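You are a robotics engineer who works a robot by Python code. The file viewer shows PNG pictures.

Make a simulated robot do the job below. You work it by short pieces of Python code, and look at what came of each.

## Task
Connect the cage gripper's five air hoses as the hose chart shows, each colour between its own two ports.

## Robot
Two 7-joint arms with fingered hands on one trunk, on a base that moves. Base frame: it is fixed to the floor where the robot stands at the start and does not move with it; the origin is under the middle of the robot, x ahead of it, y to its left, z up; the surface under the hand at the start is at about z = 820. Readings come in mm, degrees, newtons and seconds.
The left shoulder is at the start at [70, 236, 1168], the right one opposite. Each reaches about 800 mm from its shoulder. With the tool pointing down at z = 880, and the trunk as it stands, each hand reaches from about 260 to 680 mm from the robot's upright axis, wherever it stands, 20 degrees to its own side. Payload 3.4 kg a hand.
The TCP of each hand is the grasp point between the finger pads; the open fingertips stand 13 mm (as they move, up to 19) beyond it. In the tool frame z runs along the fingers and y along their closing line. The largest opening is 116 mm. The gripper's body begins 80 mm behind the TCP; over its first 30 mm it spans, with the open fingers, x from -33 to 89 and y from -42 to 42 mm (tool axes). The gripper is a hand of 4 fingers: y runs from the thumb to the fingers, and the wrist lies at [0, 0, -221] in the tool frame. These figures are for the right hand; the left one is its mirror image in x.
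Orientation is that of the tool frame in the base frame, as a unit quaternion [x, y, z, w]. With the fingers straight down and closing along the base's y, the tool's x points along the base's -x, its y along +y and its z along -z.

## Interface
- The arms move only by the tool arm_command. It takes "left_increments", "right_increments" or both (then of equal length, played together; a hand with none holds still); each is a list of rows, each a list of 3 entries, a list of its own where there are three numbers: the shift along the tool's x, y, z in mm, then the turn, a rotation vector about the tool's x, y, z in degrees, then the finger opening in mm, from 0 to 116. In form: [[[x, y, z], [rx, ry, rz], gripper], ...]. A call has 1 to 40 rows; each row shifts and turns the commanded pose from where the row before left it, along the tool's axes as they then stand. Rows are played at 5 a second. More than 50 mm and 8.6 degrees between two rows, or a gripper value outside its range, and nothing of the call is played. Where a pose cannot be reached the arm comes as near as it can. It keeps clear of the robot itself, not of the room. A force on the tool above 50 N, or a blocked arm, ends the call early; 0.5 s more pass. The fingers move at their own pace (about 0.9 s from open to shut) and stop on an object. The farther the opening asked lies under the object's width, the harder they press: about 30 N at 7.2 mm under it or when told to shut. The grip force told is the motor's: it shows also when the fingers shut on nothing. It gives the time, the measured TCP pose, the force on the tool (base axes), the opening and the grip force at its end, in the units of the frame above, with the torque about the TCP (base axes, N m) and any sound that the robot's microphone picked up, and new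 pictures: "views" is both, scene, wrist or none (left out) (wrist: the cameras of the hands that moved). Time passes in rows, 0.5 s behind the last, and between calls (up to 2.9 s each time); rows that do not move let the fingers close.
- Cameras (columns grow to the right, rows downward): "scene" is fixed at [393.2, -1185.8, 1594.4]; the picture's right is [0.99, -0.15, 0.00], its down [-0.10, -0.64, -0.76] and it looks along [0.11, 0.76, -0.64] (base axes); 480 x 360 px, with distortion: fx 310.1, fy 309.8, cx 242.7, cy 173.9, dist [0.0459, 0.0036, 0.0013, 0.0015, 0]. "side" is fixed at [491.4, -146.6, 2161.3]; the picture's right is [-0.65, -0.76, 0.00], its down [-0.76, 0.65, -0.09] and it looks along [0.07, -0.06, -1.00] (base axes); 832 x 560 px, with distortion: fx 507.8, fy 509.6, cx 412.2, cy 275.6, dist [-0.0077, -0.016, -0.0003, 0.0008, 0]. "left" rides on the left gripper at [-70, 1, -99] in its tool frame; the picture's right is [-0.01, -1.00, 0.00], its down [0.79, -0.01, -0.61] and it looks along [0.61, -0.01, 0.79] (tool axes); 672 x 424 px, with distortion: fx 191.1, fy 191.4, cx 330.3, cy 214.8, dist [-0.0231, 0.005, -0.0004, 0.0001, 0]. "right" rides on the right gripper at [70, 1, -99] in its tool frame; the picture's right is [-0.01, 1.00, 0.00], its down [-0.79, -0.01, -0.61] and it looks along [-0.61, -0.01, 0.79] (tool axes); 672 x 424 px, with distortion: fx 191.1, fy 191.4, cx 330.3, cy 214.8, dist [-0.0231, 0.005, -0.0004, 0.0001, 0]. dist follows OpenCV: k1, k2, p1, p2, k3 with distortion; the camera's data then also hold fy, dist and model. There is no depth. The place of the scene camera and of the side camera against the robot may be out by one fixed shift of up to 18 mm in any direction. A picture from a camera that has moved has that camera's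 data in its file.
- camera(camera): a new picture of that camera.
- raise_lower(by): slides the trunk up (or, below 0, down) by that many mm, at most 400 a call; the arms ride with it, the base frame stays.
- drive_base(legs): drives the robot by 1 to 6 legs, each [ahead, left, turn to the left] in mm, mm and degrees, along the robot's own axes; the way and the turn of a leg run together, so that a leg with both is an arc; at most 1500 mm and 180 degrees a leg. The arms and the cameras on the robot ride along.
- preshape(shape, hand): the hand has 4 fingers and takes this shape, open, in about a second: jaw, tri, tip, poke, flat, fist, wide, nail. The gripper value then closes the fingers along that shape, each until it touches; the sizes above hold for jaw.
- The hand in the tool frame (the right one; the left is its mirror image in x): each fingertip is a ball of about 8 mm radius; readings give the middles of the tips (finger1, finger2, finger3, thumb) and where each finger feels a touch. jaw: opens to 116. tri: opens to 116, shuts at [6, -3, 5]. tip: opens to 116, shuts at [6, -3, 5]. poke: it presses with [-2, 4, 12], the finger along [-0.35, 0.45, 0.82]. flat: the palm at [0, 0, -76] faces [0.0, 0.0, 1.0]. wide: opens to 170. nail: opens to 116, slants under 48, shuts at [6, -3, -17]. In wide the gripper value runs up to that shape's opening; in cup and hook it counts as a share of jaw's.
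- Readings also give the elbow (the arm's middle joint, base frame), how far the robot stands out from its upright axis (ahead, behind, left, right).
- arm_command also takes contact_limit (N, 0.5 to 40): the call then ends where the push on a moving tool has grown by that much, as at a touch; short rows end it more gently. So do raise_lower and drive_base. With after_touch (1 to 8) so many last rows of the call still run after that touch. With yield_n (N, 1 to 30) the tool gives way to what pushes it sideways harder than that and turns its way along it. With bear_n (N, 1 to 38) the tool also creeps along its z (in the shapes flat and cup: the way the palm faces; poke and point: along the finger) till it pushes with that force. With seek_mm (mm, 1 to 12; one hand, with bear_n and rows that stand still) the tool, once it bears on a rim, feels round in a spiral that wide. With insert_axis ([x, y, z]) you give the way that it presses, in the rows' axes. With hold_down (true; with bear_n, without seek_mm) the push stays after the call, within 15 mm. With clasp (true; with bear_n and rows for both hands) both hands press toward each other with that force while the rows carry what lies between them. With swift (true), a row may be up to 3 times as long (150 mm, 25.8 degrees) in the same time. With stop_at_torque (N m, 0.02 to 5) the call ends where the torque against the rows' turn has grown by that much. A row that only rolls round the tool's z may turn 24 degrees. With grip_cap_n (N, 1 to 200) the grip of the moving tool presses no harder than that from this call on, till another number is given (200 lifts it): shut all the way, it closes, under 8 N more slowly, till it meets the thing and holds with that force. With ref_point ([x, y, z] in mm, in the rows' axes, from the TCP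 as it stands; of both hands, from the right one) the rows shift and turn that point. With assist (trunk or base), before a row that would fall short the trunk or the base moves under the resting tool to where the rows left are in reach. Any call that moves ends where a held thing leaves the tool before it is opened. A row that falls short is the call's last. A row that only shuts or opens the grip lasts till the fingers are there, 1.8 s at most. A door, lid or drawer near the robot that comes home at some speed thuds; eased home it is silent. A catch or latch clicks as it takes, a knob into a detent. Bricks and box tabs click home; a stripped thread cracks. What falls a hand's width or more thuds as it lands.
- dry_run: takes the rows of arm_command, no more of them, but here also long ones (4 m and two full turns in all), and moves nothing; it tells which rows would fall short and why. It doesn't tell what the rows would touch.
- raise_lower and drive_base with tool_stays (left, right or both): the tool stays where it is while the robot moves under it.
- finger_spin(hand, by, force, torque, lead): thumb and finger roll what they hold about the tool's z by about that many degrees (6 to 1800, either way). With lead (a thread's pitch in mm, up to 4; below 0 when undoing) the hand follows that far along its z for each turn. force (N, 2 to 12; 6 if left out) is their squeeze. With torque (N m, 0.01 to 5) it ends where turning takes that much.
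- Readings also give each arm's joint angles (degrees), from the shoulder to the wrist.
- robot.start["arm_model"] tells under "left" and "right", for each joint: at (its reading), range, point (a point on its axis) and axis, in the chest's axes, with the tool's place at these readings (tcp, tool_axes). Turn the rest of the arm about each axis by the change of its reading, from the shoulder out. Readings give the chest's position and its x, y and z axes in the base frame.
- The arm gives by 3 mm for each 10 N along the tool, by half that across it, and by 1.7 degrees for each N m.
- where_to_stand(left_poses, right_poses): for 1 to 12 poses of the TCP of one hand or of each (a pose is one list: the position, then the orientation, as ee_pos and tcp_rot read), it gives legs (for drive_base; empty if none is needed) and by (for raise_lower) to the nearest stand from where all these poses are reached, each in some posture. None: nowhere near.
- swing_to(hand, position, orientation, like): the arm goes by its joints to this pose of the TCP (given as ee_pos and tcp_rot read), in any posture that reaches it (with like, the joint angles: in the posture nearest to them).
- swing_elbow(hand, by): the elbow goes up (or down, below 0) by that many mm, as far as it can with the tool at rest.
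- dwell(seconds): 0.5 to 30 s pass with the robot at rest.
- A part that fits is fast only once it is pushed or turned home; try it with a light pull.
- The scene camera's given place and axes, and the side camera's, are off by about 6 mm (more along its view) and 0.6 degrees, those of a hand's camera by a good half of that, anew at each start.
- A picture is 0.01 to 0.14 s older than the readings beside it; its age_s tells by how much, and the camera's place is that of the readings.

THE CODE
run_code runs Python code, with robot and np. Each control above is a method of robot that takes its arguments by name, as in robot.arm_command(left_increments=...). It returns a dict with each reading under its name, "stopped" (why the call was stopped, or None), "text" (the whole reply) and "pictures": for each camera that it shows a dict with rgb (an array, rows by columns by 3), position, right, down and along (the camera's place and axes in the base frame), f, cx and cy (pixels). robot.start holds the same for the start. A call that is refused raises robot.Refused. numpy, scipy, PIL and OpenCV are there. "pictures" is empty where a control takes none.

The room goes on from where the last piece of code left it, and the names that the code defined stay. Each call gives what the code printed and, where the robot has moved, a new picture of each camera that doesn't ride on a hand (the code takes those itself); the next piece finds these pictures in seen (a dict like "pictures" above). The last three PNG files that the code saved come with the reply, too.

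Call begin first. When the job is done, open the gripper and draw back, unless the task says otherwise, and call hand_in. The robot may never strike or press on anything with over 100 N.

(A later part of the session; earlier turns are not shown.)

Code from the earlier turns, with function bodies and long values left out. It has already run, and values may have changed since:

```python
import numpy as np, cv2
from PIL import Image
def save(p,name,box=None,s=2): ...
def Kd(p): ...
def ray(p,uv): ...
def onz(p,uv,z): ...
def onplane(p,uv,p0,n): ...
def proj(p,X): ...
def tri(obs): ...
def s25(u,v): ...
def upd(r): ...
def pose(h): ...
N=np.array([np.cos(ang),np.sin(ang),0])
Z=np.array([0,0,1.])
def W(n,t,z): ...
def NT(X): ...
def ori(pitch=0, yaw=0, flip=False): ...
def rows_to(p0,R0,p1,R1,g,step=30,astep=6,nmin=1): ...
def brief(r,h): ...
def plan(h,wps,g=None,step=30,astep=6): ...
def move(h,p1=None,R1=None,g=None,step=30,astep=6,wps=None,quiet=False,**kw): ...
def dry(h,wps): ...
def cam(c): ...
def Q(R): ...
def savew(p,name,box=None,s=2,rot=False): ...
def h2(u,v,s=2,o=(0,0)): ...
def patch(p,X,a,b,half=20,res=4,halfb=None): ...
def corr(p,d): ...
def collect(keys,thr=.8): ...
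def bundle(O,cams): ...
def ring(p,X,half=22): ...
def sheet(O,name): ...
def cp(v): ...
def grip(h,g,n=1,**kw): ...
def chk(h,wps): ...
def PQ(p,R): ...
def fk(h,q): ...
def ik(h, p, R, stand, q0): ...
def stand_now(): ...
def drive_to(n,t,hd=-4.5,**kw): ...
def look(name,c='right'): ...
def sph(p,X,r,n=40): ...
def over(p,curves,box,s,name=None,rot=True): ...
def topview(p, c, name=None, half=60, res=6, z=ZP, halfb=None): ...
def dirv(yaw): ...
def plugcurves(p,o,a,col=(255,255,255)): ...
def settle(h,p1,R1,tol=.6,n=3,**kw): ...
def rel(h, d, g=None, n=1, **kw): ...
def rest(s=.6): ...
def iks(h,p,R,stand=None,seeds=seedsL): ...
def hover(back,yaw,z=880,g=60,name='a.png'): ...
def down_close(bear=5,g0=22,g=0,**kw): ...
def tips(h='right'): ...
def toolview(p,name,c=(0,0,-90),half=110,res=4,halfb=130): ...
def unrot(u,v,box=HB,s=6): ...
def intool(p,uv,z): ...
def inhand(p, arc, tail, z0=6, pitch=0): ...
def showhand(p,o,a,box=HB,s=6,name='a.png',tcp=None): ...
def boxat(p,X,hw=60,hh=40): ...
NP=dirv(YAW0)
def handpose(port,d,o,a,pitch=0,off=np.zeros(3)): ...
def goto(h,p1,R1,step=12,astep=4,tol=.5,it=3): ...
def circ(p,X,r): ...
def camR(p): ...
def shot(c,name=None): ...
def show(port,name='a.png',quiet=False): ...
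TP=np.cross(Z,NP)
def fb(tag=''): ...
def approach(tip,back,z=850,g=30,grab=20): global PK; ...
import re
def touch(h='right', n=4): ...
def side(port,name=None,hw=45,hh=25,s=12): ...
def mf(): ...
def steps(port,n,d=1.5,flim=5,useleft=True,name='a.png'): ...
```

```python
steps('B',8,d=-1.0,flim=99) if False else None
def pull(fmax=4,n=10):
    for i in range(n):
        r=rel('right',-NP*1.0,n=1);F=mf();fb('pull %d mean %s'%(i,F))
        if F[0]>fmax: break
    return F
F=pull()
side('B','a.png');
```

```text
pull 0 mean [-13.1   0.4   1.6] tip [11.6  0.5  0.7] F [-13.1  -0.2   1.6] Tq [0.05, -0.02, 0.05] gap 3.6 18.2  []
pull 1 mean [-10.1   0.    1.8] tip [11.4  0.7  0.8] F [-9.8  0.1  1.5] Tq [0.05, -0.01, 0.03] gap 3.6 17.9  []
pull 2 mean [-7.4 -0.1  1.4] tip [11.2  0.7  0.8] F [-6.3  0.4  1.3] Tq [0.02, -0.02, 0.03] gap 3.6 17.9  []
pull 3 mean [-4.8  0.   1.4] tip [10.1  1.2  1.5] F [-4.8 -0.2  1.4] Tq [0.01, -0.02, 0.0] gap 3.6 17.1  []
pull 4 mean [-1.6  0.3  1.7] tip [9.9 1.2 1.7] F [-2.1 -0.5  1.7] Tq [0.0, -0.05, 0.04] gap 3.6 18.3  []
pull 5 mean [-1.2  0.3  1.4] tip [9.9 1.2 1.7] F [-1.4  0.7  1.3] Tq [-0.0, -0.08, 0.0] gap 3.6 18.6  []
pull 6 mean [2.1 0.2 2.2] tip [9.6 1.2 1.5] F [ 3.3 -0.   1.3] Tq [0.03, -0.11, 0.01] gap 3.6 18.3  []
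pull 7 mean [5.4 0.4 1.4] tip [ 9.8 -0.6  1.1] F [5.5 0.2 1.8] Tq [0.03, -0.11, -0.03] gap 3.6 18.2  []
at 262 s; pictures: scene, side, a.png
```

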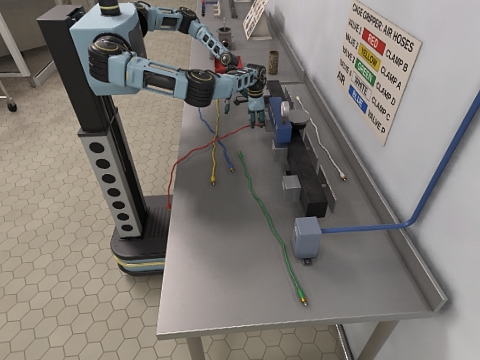

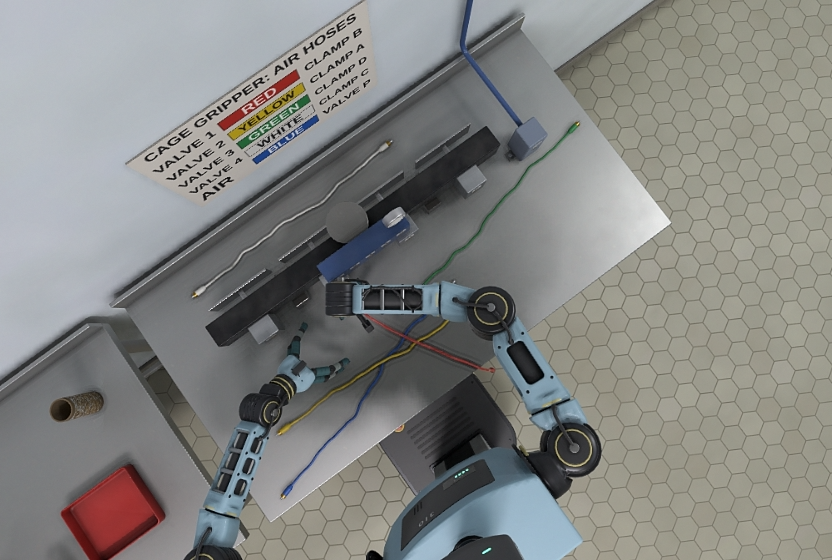

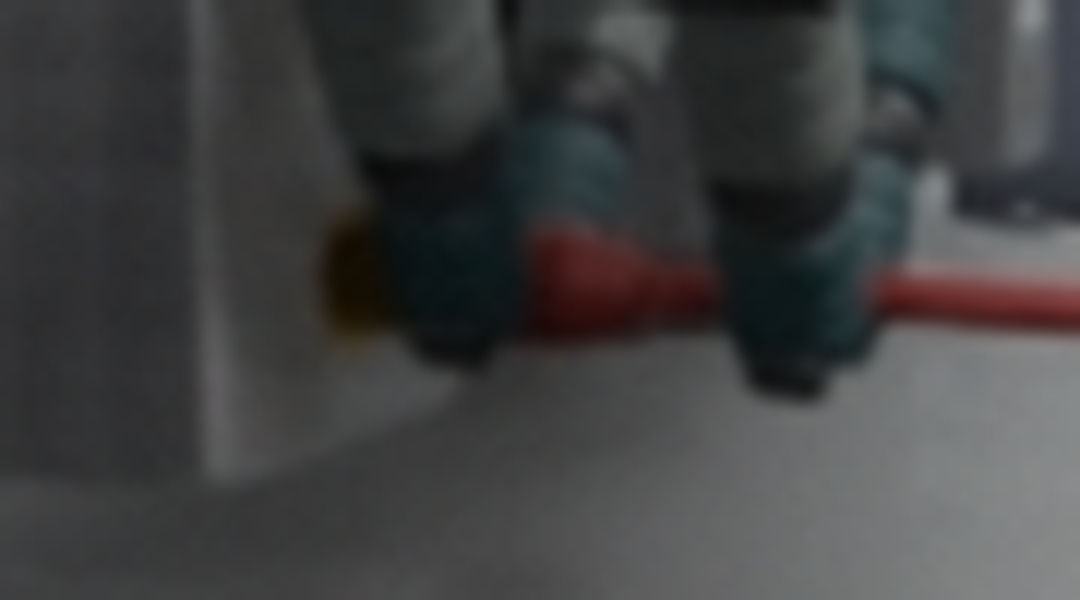

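```python
def release(g=26):
    rel('right',NP*1.8,n=1);r=grip('right',g,4);print('released F',NT(r['right_wrist_force']))
    r=rel('right',-NP*8+Z*30,n=5,contact_limit=5);print(r['stopped'])
release()
move('right',W(520,-60,980),ori(0,0),g=60);rest()
p=look('x');savew(p,'a.png',rot=True)
pl=look('cl','left');savew(pl,'b.png',rot=True)
```

```text
released F [-0.8  0.2  0.7]
None
right t=268 NT [520.9 -58.8 978.9] F [-0.2  0.4 -0.2] gap 59.6 gf 0.0 stop None J [ 82  35 -86 106  83 -91 -19]
    err 1.9 mm 0.5 deg
x D(0.3,-0.9) 1(1.2,-0.4) 2(1.1,-0.6) 3(0.9,-0.9)
cl A(0.3,0.6) 1(-1.2,0.2)
at 269 s; pictures: scene, side, a.png, b.png
```

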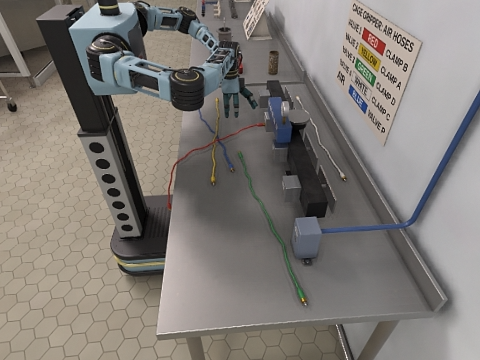

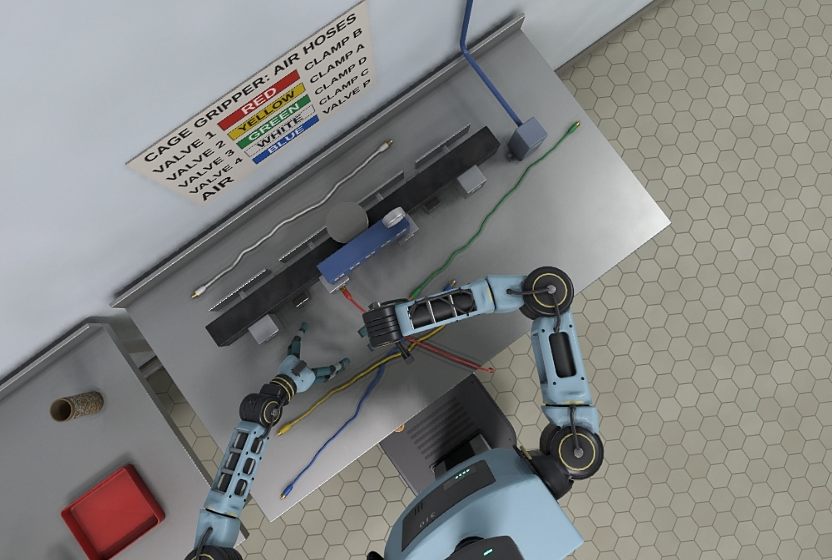

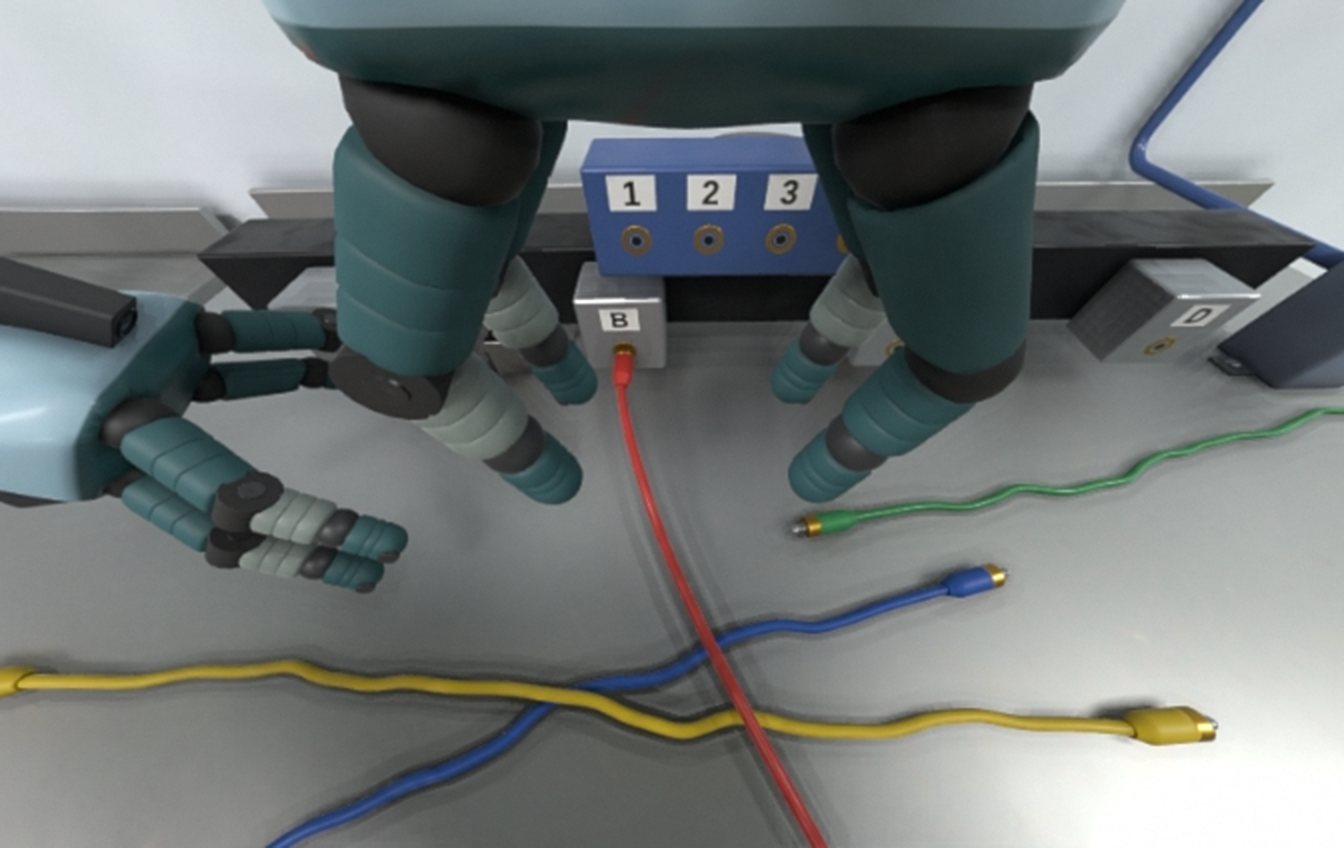

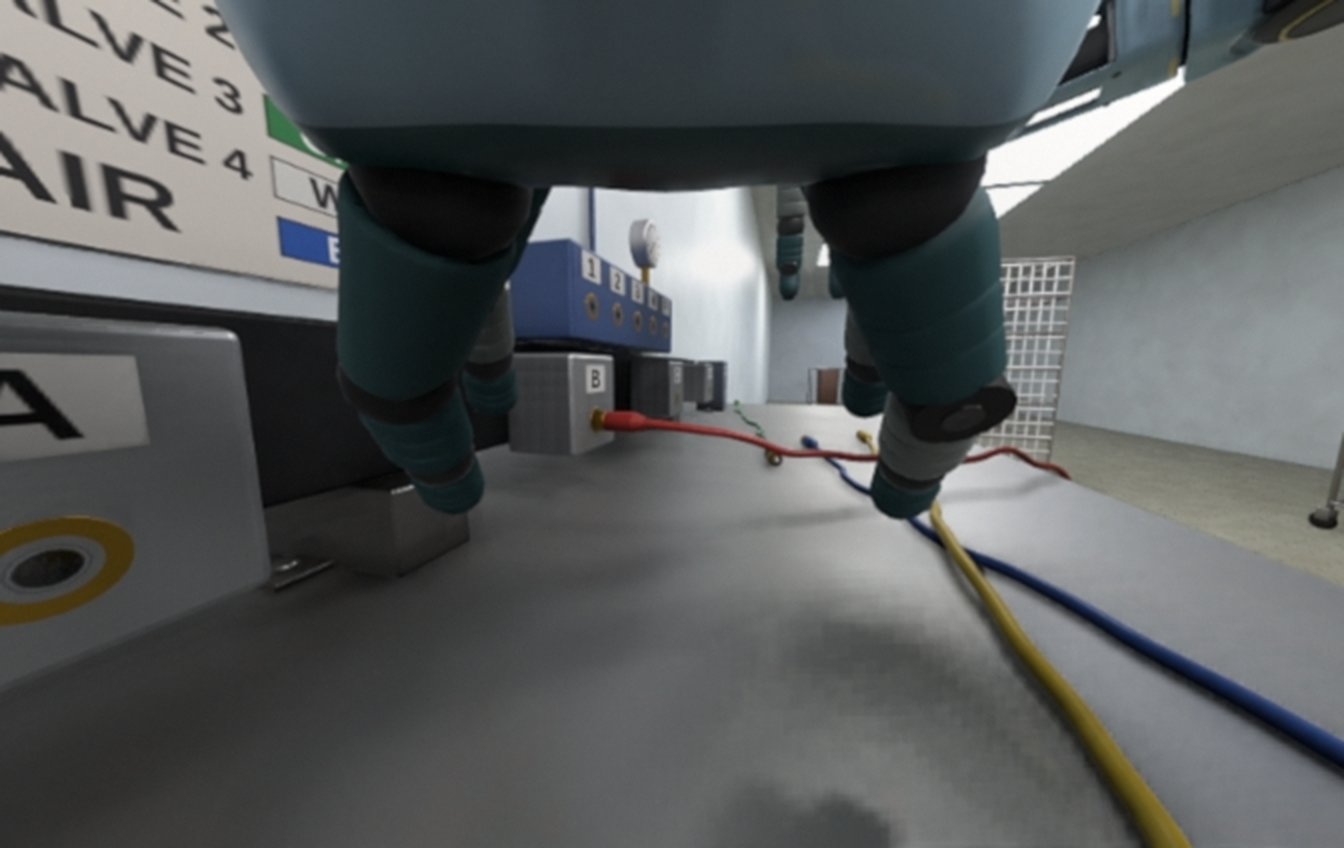

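```python
def cscore(p,col):
    im=p['rgb'].astype(np.float32);R_,G,B=im[...,0],im[...,1],im[...,2];s=im.sum(2)+30
    v={'red':(R_-np.maximum(G,B))/s*4,'green':(G-np.maximum(R_,B)-3)/s*7,'blue':(B-np.maximum(R_,G))/s*5,'yellow':(np.minimum(R_,G)-B)/s*4}[col]
    return cv2.GaussianBlur(np.clip(v,0,1),(0,0),1.0)
def carve(views,col,origin,ax,ss,half=80,zr=(820,960)):
    ax=np.array(ax);b=np.cross(Z,ax);sc=[cscore(p,col) for p in views];out=[]
    U,Zz=np.meshgrid(np.arange(-half,half,1.),np.arange(zr[0],zr[1],1.))
    for s in ss:
        X=(origin*[1,1,0]+ax*s)+U[...,None]*b+Zz[...,None]*Z;tot=1
        for p,m in zip(views,sc):
            uv=proj(p,X.reshape(-1,3)).reshape(U.shape+(2,)).astype(np.float32);tot=tot*cv2.remap(m,uv[...,0],uv[...,1],cv2.INTER_LINEAR)
        k=tot>tot.max()*.6;Y=(X[k]*tot[k][:,None]).sum(0)/tot[k].sum();out.append(Y);print(s,NT(Y),'%.2f'%tot.max(),k.sum())
    return out
move('left',W(500,300,980),ori(35,-85,True),quiet=True)
move('right',W(430,-60,960),ori(0,20),g=116);rest();va=look('x');savew(va,'a.png',rot=True)
move('right',W(400,-240,960),ori(0,40));rest();vb=look('x');savew(vb,'b.png',rot=True)
C=carve([va,vb],'red',W(0,-150,0),N,range(290,440,15))
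```

```text
right t=272 NT [430.7 -59.9 960.7] F [ 0.3 -1.3 -0.2] gap 116.0 gf 0.1 stop None J [ 78  41 -88 126  80 -90 -25]
    err 1.0 mm 0.3 deg
x 1(1.3,-0.4)
right t=275 NT [ 399.3 -241.8  960.5] F [0.1 0.3 1.3] gap 115.8 gf 0.1 stop None J [ 76  84 -87 140  81 -84 -74]
    err 2.0 mm 0.3 deg
x D(0.8,0.5)
code53:13: RuntimeWarning: invalid value encountered in divide
  k=tot>tot.max()*.6;Y=(X[k]*tot[k][:,None]).sum(0)/tot[k].sum();out.append(Y);print(s,NT(Y),'%.2f'%tot.max(),k.sum())
290 [nan nan nan] 0.00 0
305 [nan nan nan] 0.00 0
320 [nan nan nan] 0.00 0
335 [ 335. -151.  820.] 0.00 1
350 [ 350.  -146.3  846.1] 0.97 54
365 [ 365.  -136.8  849. ] 0.96 45
380 [ 380.  -127.8  845.3] 0.95 42
395 [ 395.  -118.5  842.9] 0.94 49
410 [ 410.  -109.4  842. ] 0.93 51
425 [ 425.  -100.1  845.5] 0.91 54
at 275 s; pictures: scene, side, a.png, b.png
```

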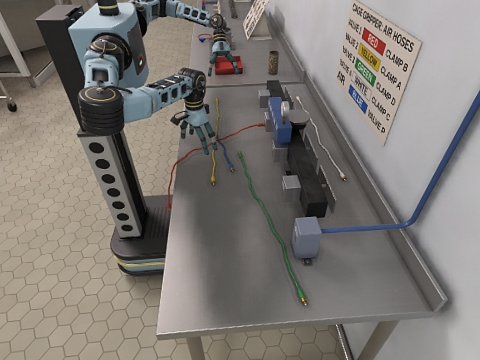

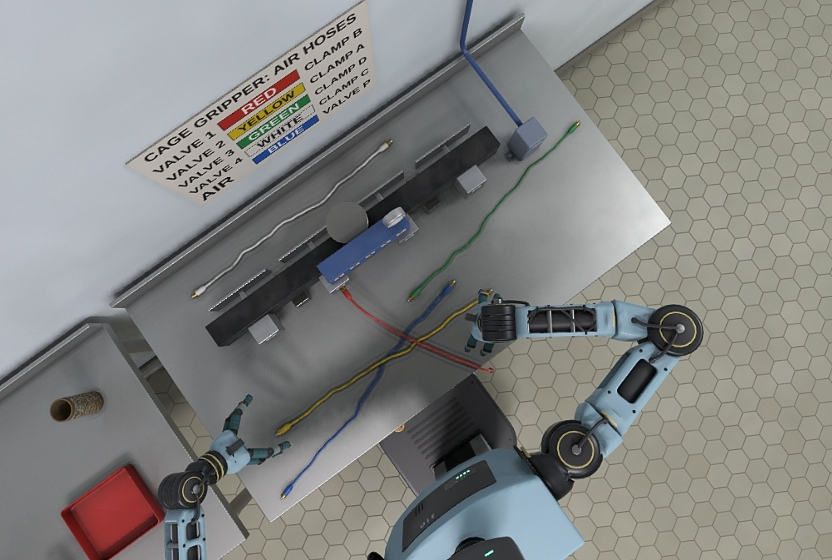

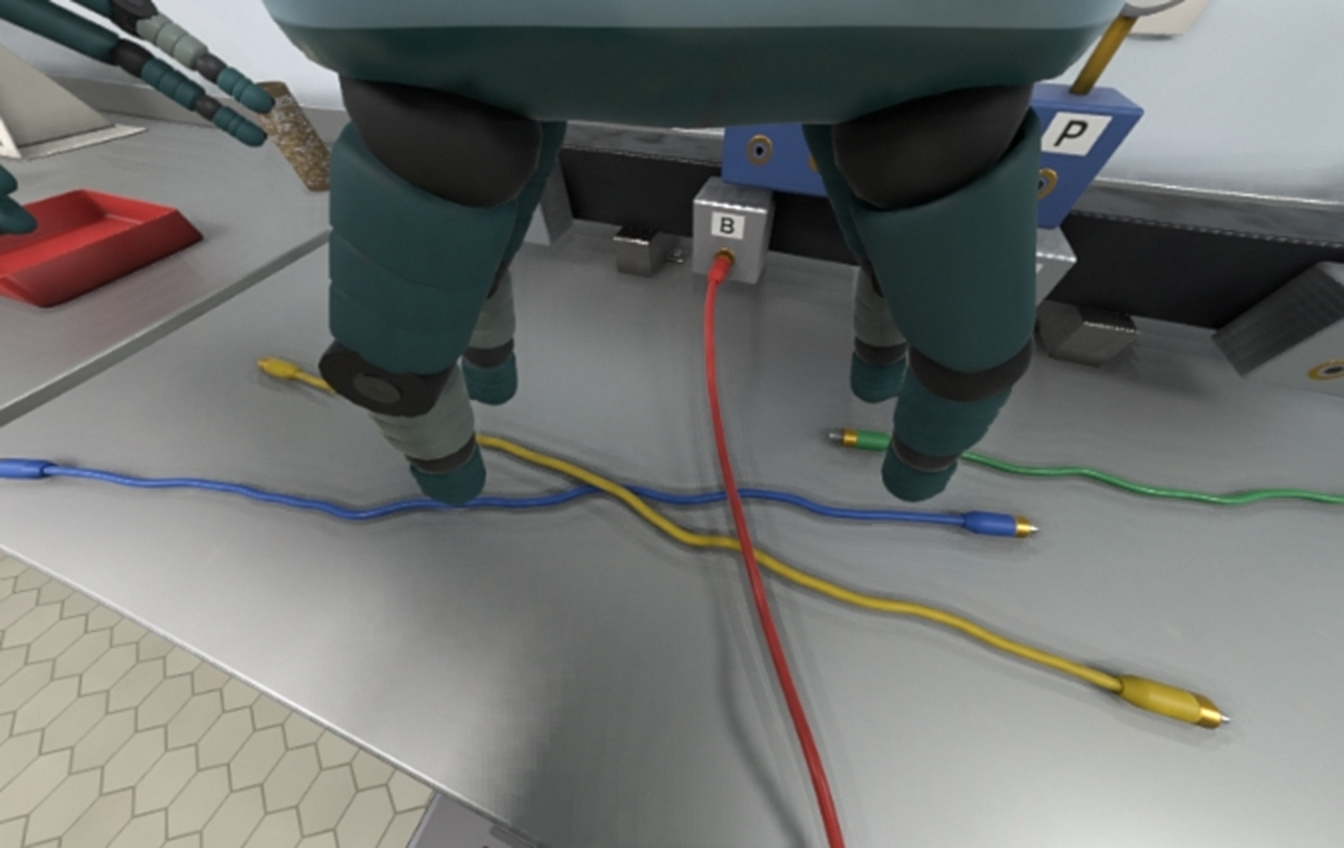

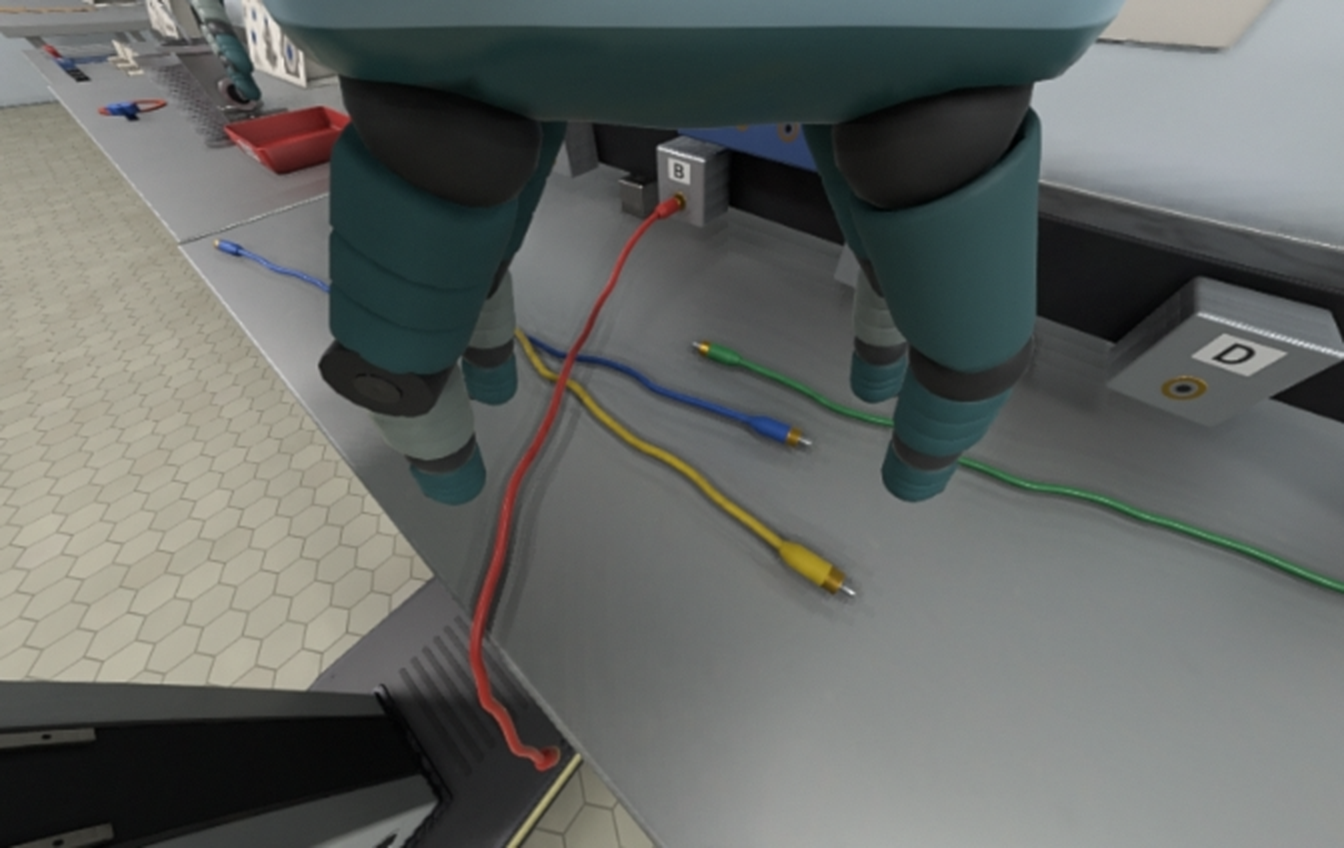

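```python
w=[(W(375,-131,900),ori(0,31)),(W(375,-131,837),ori(0,31))]
if chk('right',w):
    move('right',*w[0],g=40);move('right',*w[1],step=10,contact_limit=4)
    r=grip('right',0,5,grip_cap_n=8);tips()
    p=look('x');savew(p,'a.png',(200,60,470,330),4,True)
```

```text
right t=277 NT [ 373.  -129.6  899. ] F [0.3 0.  1. ] gap 40.0 gf 0.1 stop None J [ 72  59 -98 139  66 -82 -38]
    err 2.6 mm 0.2 deg
right t=280 NT [ 375.2 -131.3  837.2] F [-0.9  1.1  0.4] gap 39.6 gf 0.1 stop None J [  65   56 -102  132   57  -76  -39]
    err 0.5 mm 0.2 deg
   tips [[18.7, 8.1, 7.3], [-19.7, 3.3, 7.0], [-18.6, -8.3, 6.3], [18.5, -3.5, 6.1]] touch []
x C(0.4,-1.2)
at 284 s; pictures: scene, side, a.png
```

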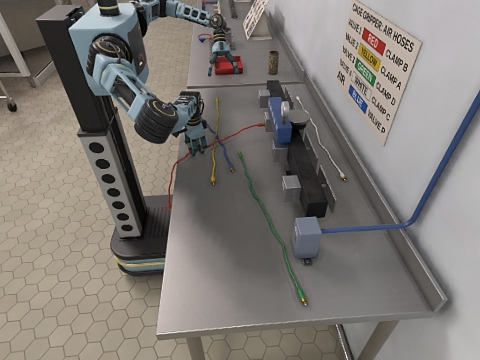

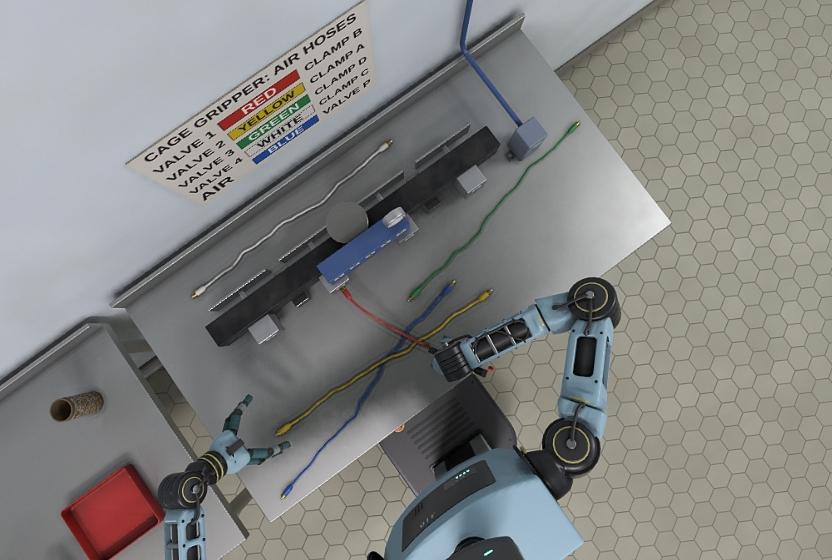

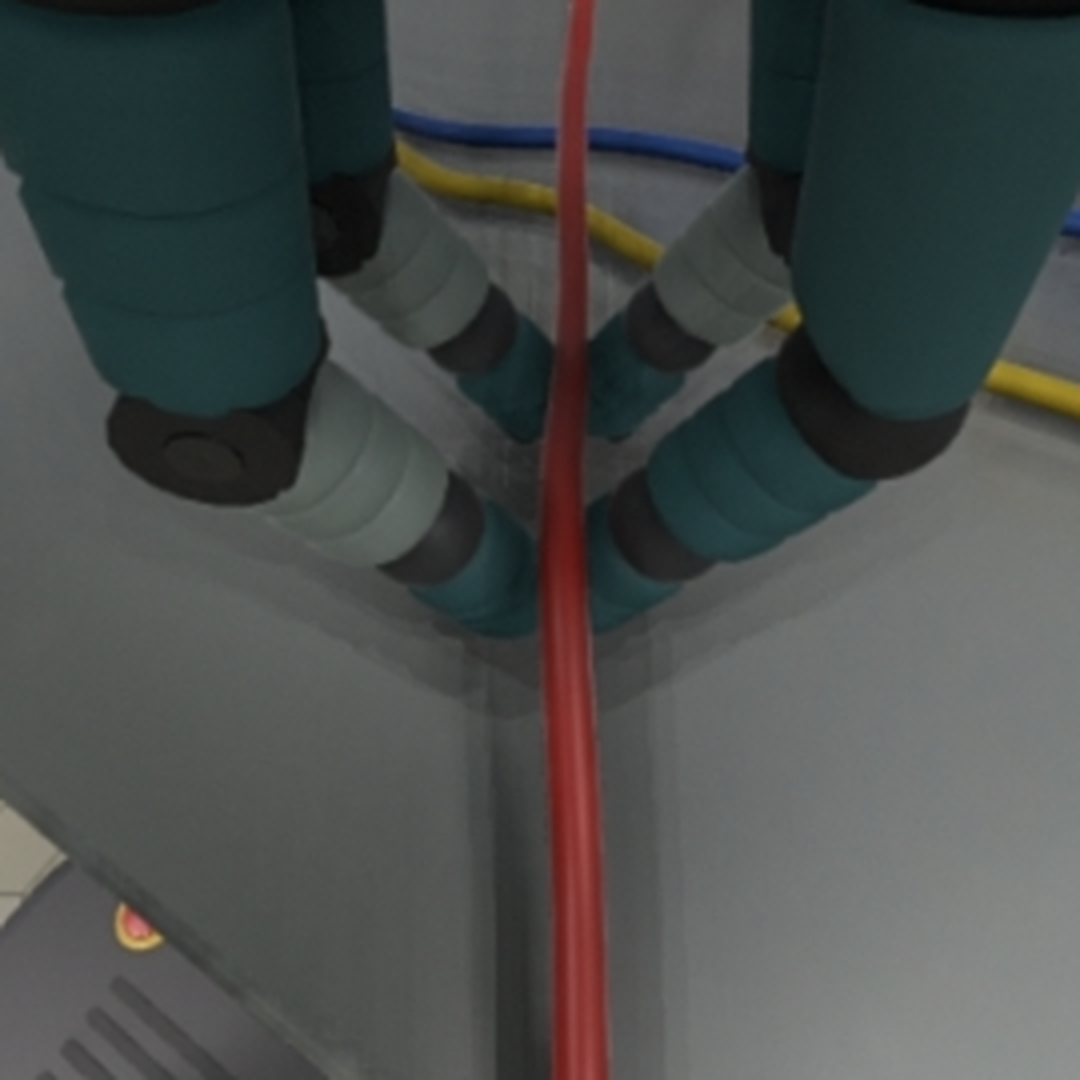

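```python
w=[(W(405,-170,900),ori(0,35)),(W(450,-310,960),ori(0,58))]
if chk('right',w): move('right',wps=w,step=10,astep=4,contact_limit=5)
p=look('x');savew(p,'a.png',rot=True)
```

```text
right t=291 NT [ 419.8 -210.5  918.8] F [ 3.2  3.  -1.1] gap 0.0 gf 8.3 stop stopped in row 14 (right hand): the force on the tool changed by as much as was asked; the commanded pose now lies on the row's line, as far along as the tool got J [ 75  74 -94 134  74 -80 -69]
    err 111.9 mm 16.4 deg
x
at 292 s; pictures: scene, side, a.png
```

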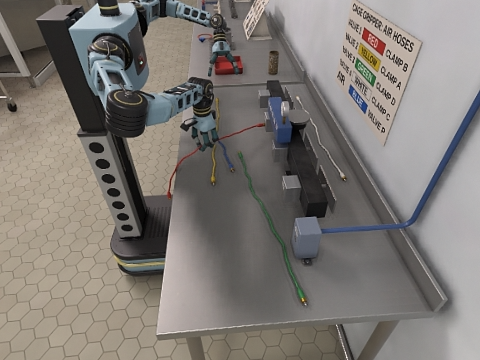

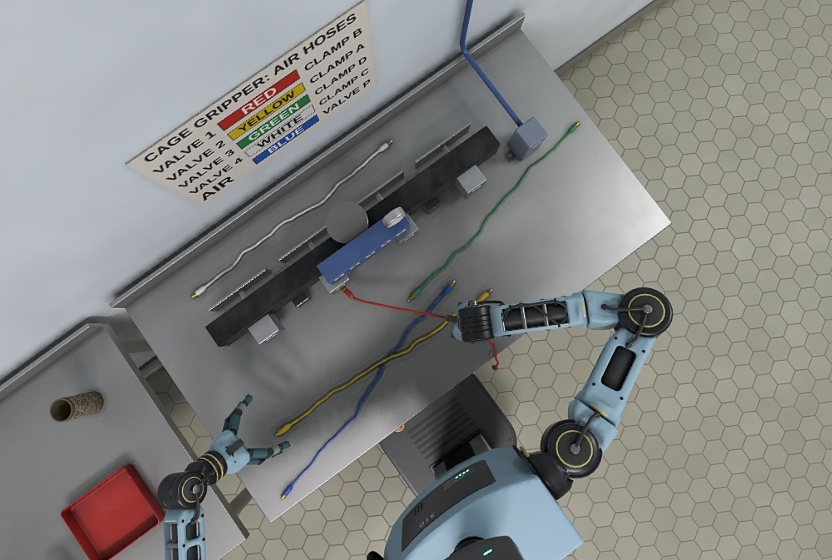

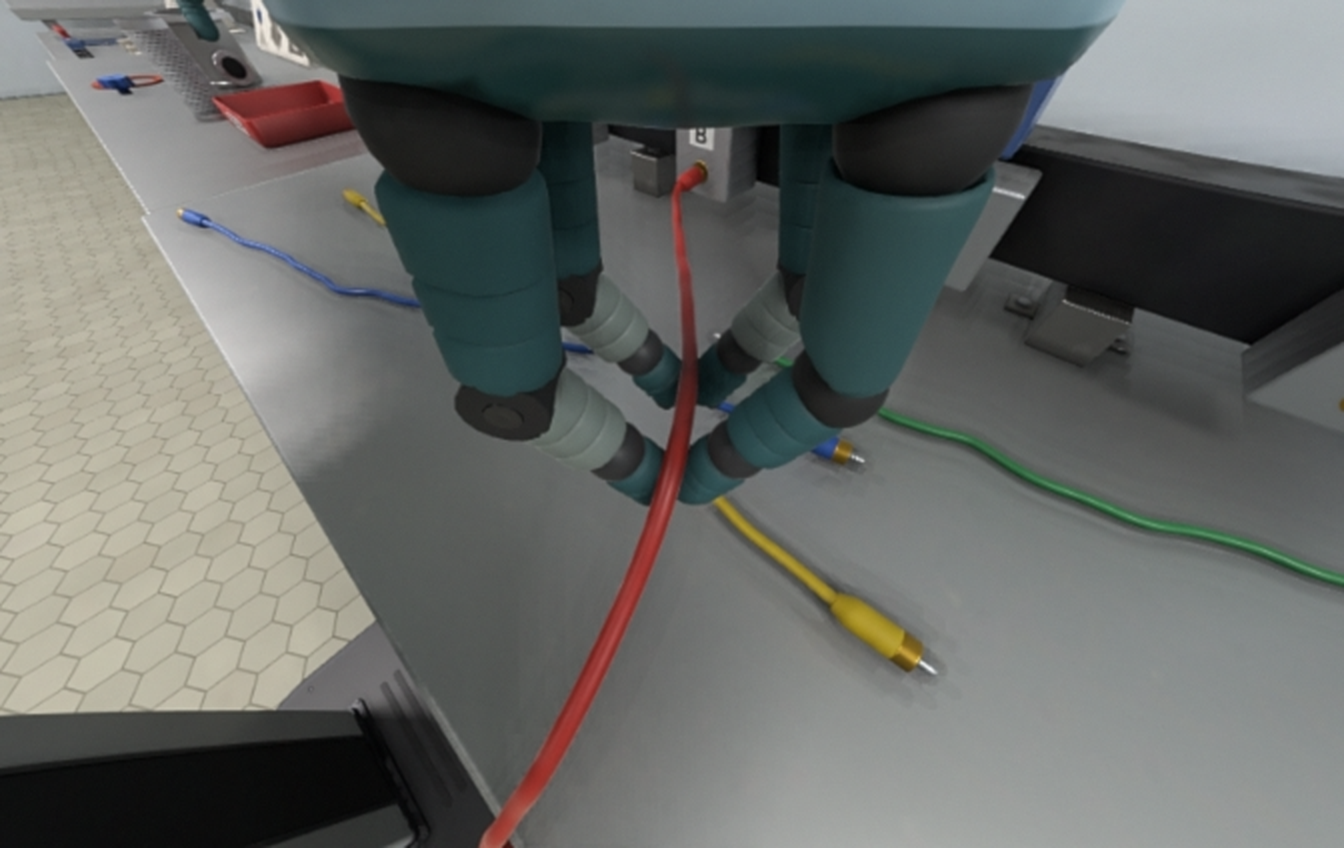

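```python
rel('right',dirv(43)*10,n=3);tips()
r=grip('right',3.2,4);tips();print(r['right_finger_gap'],r['right_grasp_force'])
r=move('right',W(425,-250,930),ori(0,50),step=6,astep=4,contact_limit=3)
p=look('x');savew(p,'a.png',rot=True)
```

```text
tips [[19.1, 8.5, 6.1], [-18.8, 4.3, 6.7], [-18.6, -8.3, 6.3], [19.0, -2.4, 5.4]] touch []
   tips [[18.4, 10.3, 5.4], [-19.1, 9.3, 4.7], [-19.7, -8.4, 5.4], [17.9, -9.1, 5.3]] touch []
2.3 0.1
right t=298 NT [ 426.7 -249.9  929.7] F [ 1.   2.  -0.4] gap 2.3 gf 0.0 stop None J [ 76  81 -92 132  77 -80 -87]
    err 1.7 mm 0.1 deg
x
at 299 s; pictures: scene, side, a.png
```

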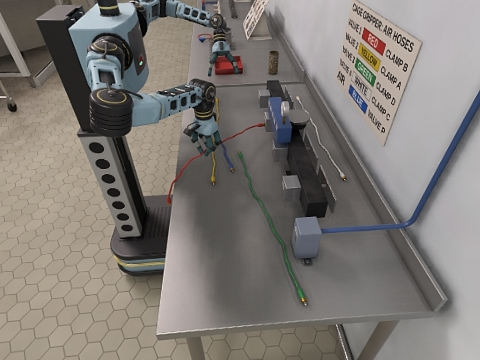

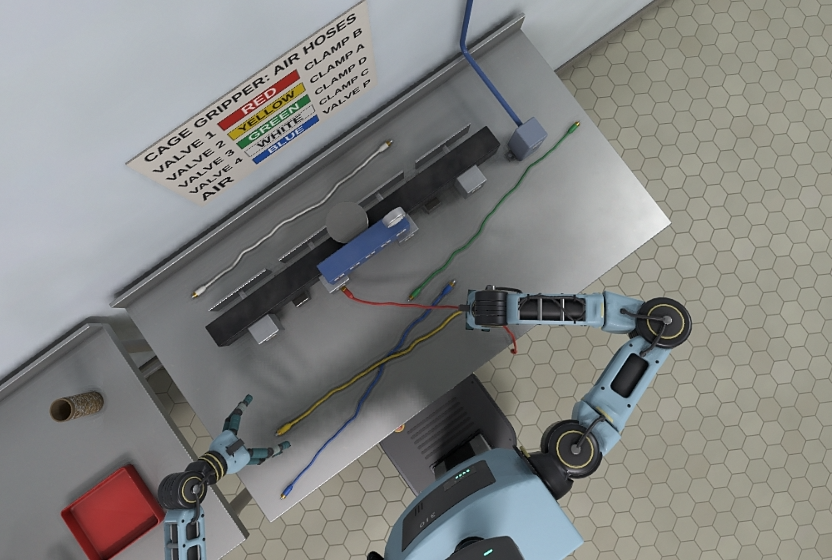

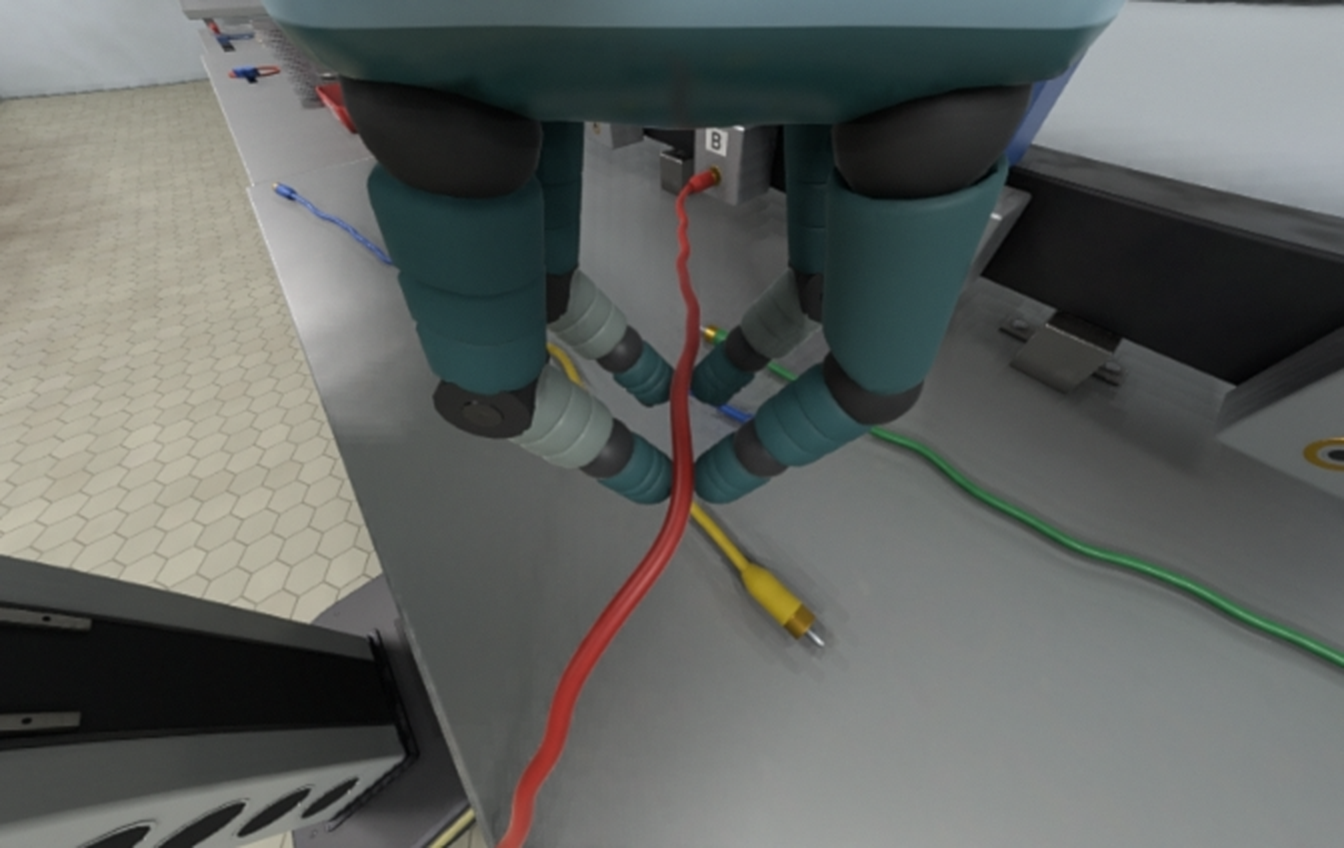

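```python
w=[(W(460,-340,970),ori(0,62)),(W(480,-440,985),ori(0,71))]
if chk('right',w):
    for x in w:
        r=move('right',*x,step=6,astep=4,contact_limit=3)
        if r['stopped']: break
p=look('x');savew(p,'a.png',rot=True)
```

```text
right t=301 NT [ 428.5 -257.3  931.8] F [ 2.1  2.8 -0.1] gap 4.3 gf 7.8 stop stopped in row 3 (right hand): the force on the tool changed by as much as was asked; the commanded pose now lies on the row's line, as far along as the tool got J [ 76  82 -91 132  78 -80 -90]
    err 96.4 mm 10.9 deg
x
at 302 s; pictures: scene, side, a.png
```

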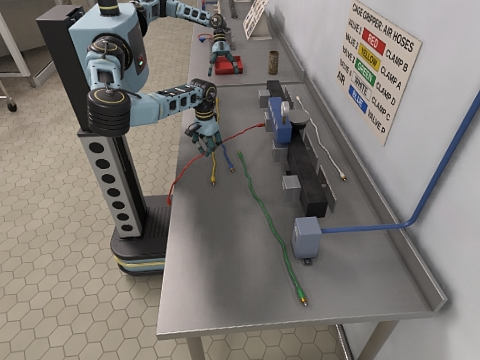

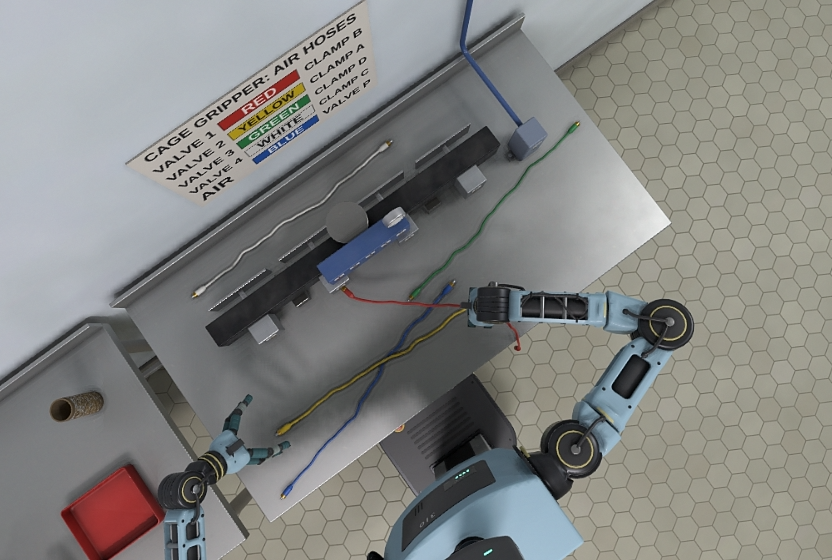

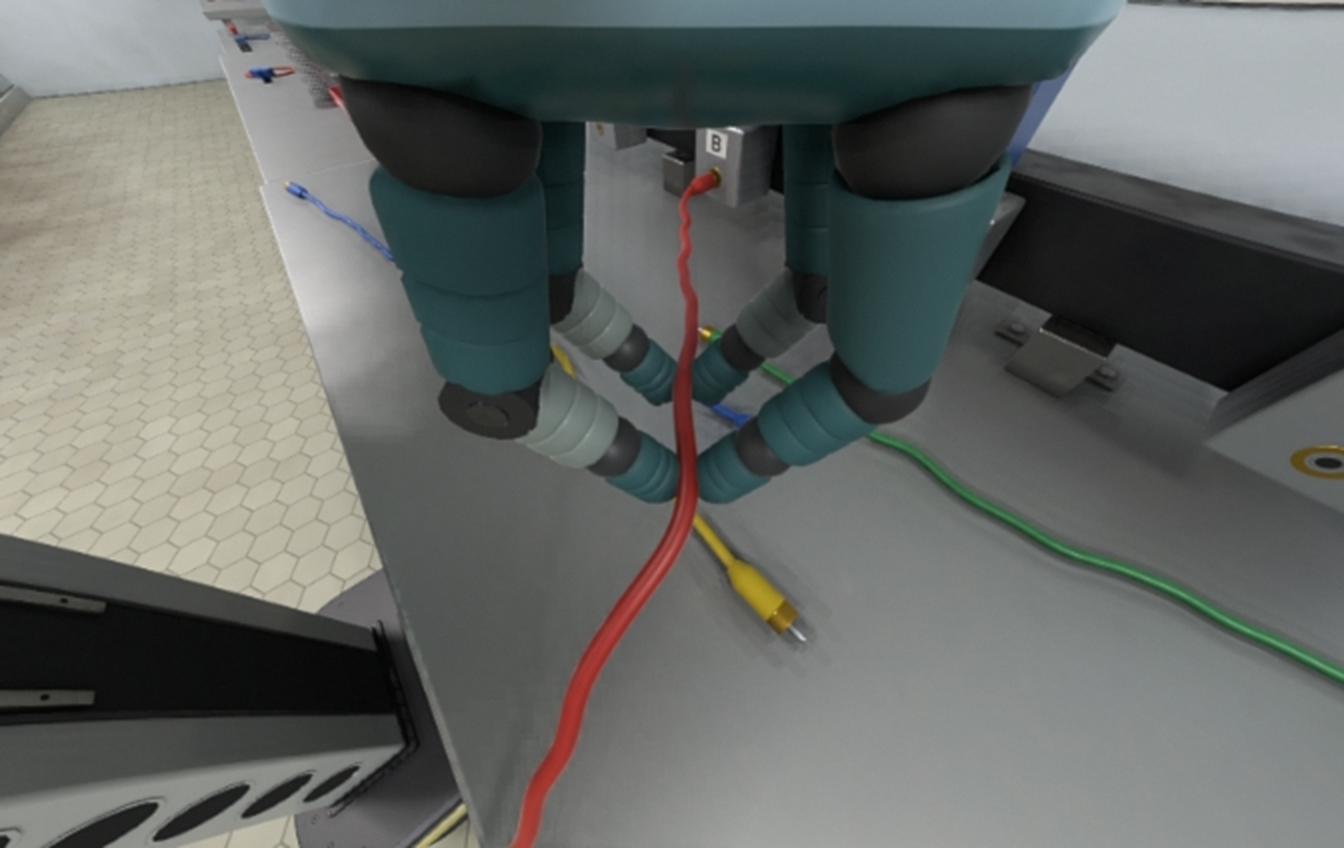

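```python
w=[(W(455,-240,970),ori(0,55)),(W(500,-240,1020),ori(0,70)),(W(555,-275,1000),ori(0,95))]
if chk('right',w):
    for x in w:
        r=move('right',*x,step=10,astep=4,contact_limit=5)
        if r['stopped']: break
p=look('x');savew(p,'a.png',rot=True)
```

```text
right t=304 NT [ 454.7 -239.5  970.1] F [-0.3 -0.  -0.2] gap 1.8 gf 1.3 stop None J [ 80  76 -86 128  84 -86 -92]
    err 0.6 mm 0.3 deg
right t=307 NT [ 500.4 -239.5 1019.2] F [-0.3  0.1  0.1] gap 1.7 gf 1.1 stop None J [  85   69  -82  118   90  -94 -111]
    err 1.0 mm 0.4 deg
right t=311 NT [ 553.6 -275.  1000.6] F [-1.4  1.5 -0.9] gap 2.1 gf 0.5 stop None J [  83   64  -83  102   87  -91 -147]
    err 1.5 mm 0.2 deg
x C(-1.2,2.0) P(-0.1,0.9)
at 311 s; pictures: scene, side, a.png
```

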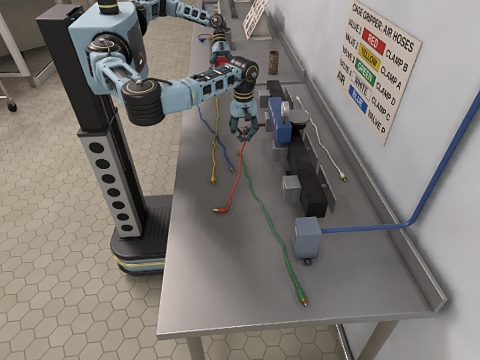

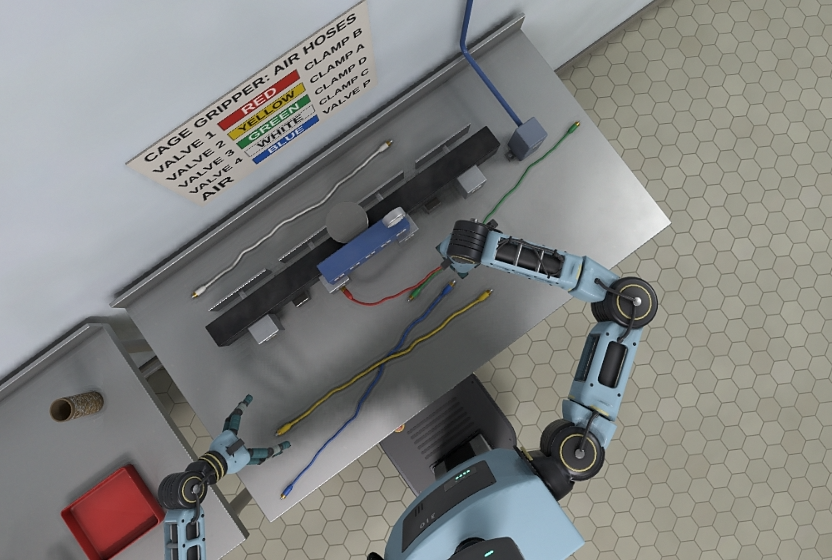

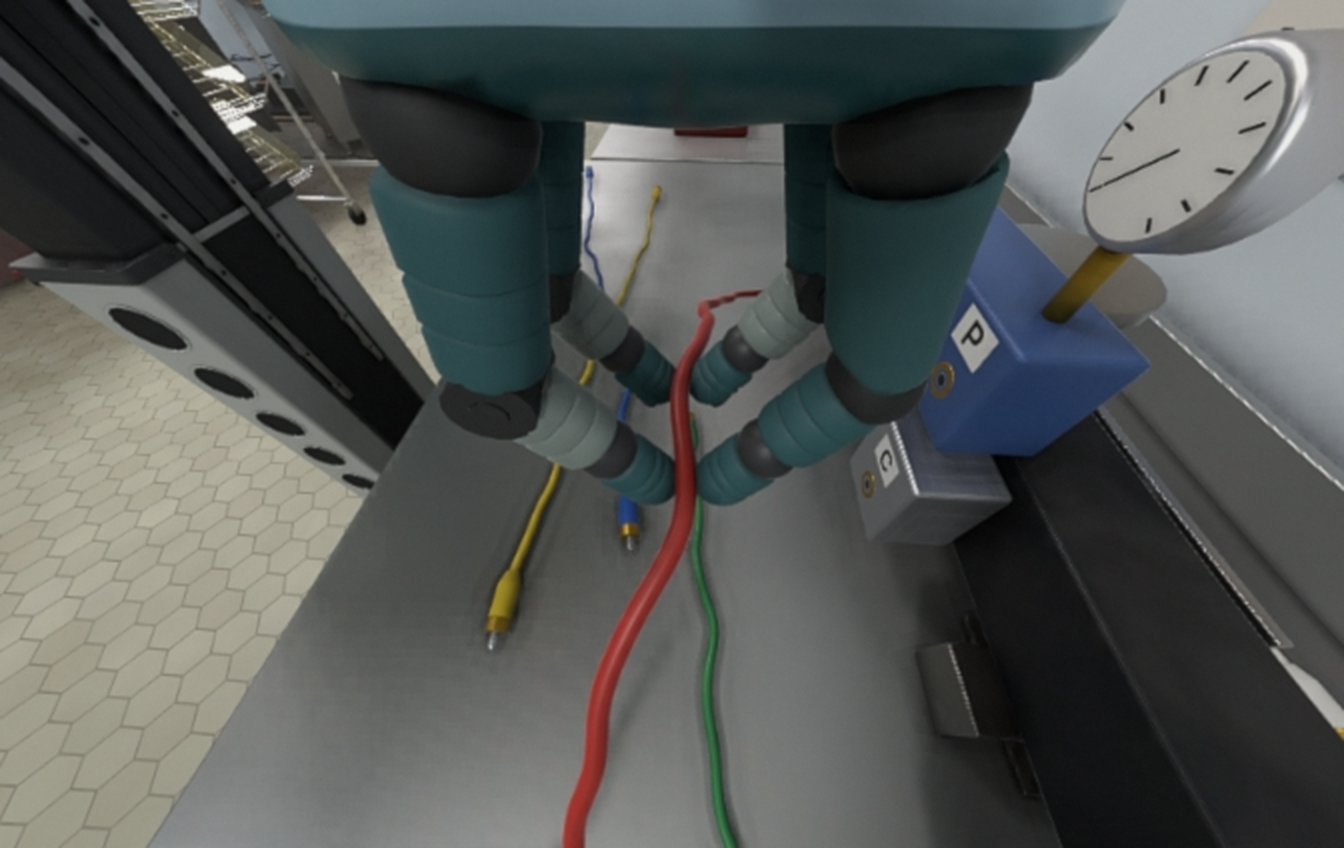

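```python
w=[(W(540,-280,920),ori(0,95)),(W(535,-290,862),ori(0,92)),(W(525,-215,862),ori(0,92))]
if chk('right',w):
    for x in w:
        r=move('right',*x,step=10,astep=4,contact_limit=5)
        if r['stopped']: break
r=grip('right',40,4);rest(1)
move('right',W(500,-300,990),ori(0,30),g=116);rest()
p=look('x');savew(p,'a.png',rot=True)
```

```text
right t=315 NT [ 540.4 -280.8  919.3] F [-0.3  0.2  0.7] gap 2.1 gf 0.6 stop None J [  74   66  -86  103   81  -80 -146]
    err 1.1 mm 0.2 deg
right t=318 NT [ 534.3 -288.8  862.3] F [ 0.3 -0.2 -0.9] gap 2.1 gf 0.4 stop None J [  68   64  -89   99   77  -73 -145]
    err 1.4 mm 0.2 deg
right t=322 NT [ 523.  -214.3  862.5] F [0.2 0.  0.3] gap 2.1 gf 0.3 stop None J [  68   57  -90  104   73  -75 -132]
    err 2.2 mm 0.3 deg
right t=328 NT [ 502.1 -298.9  989. ] F [-0.1  0.2 -0.5] gap 115.7 gf 0.0 stop None J [ 76  76 -77 115  87 -90 -82]
    err 2.5 mm 0.5 deg
x C(0.5,-1.3) 3(-0.2,-1.3) 4(0.7,-1.3) P(0.6,-1.0)
at 328 s; pictures: scene, side, a.png
```

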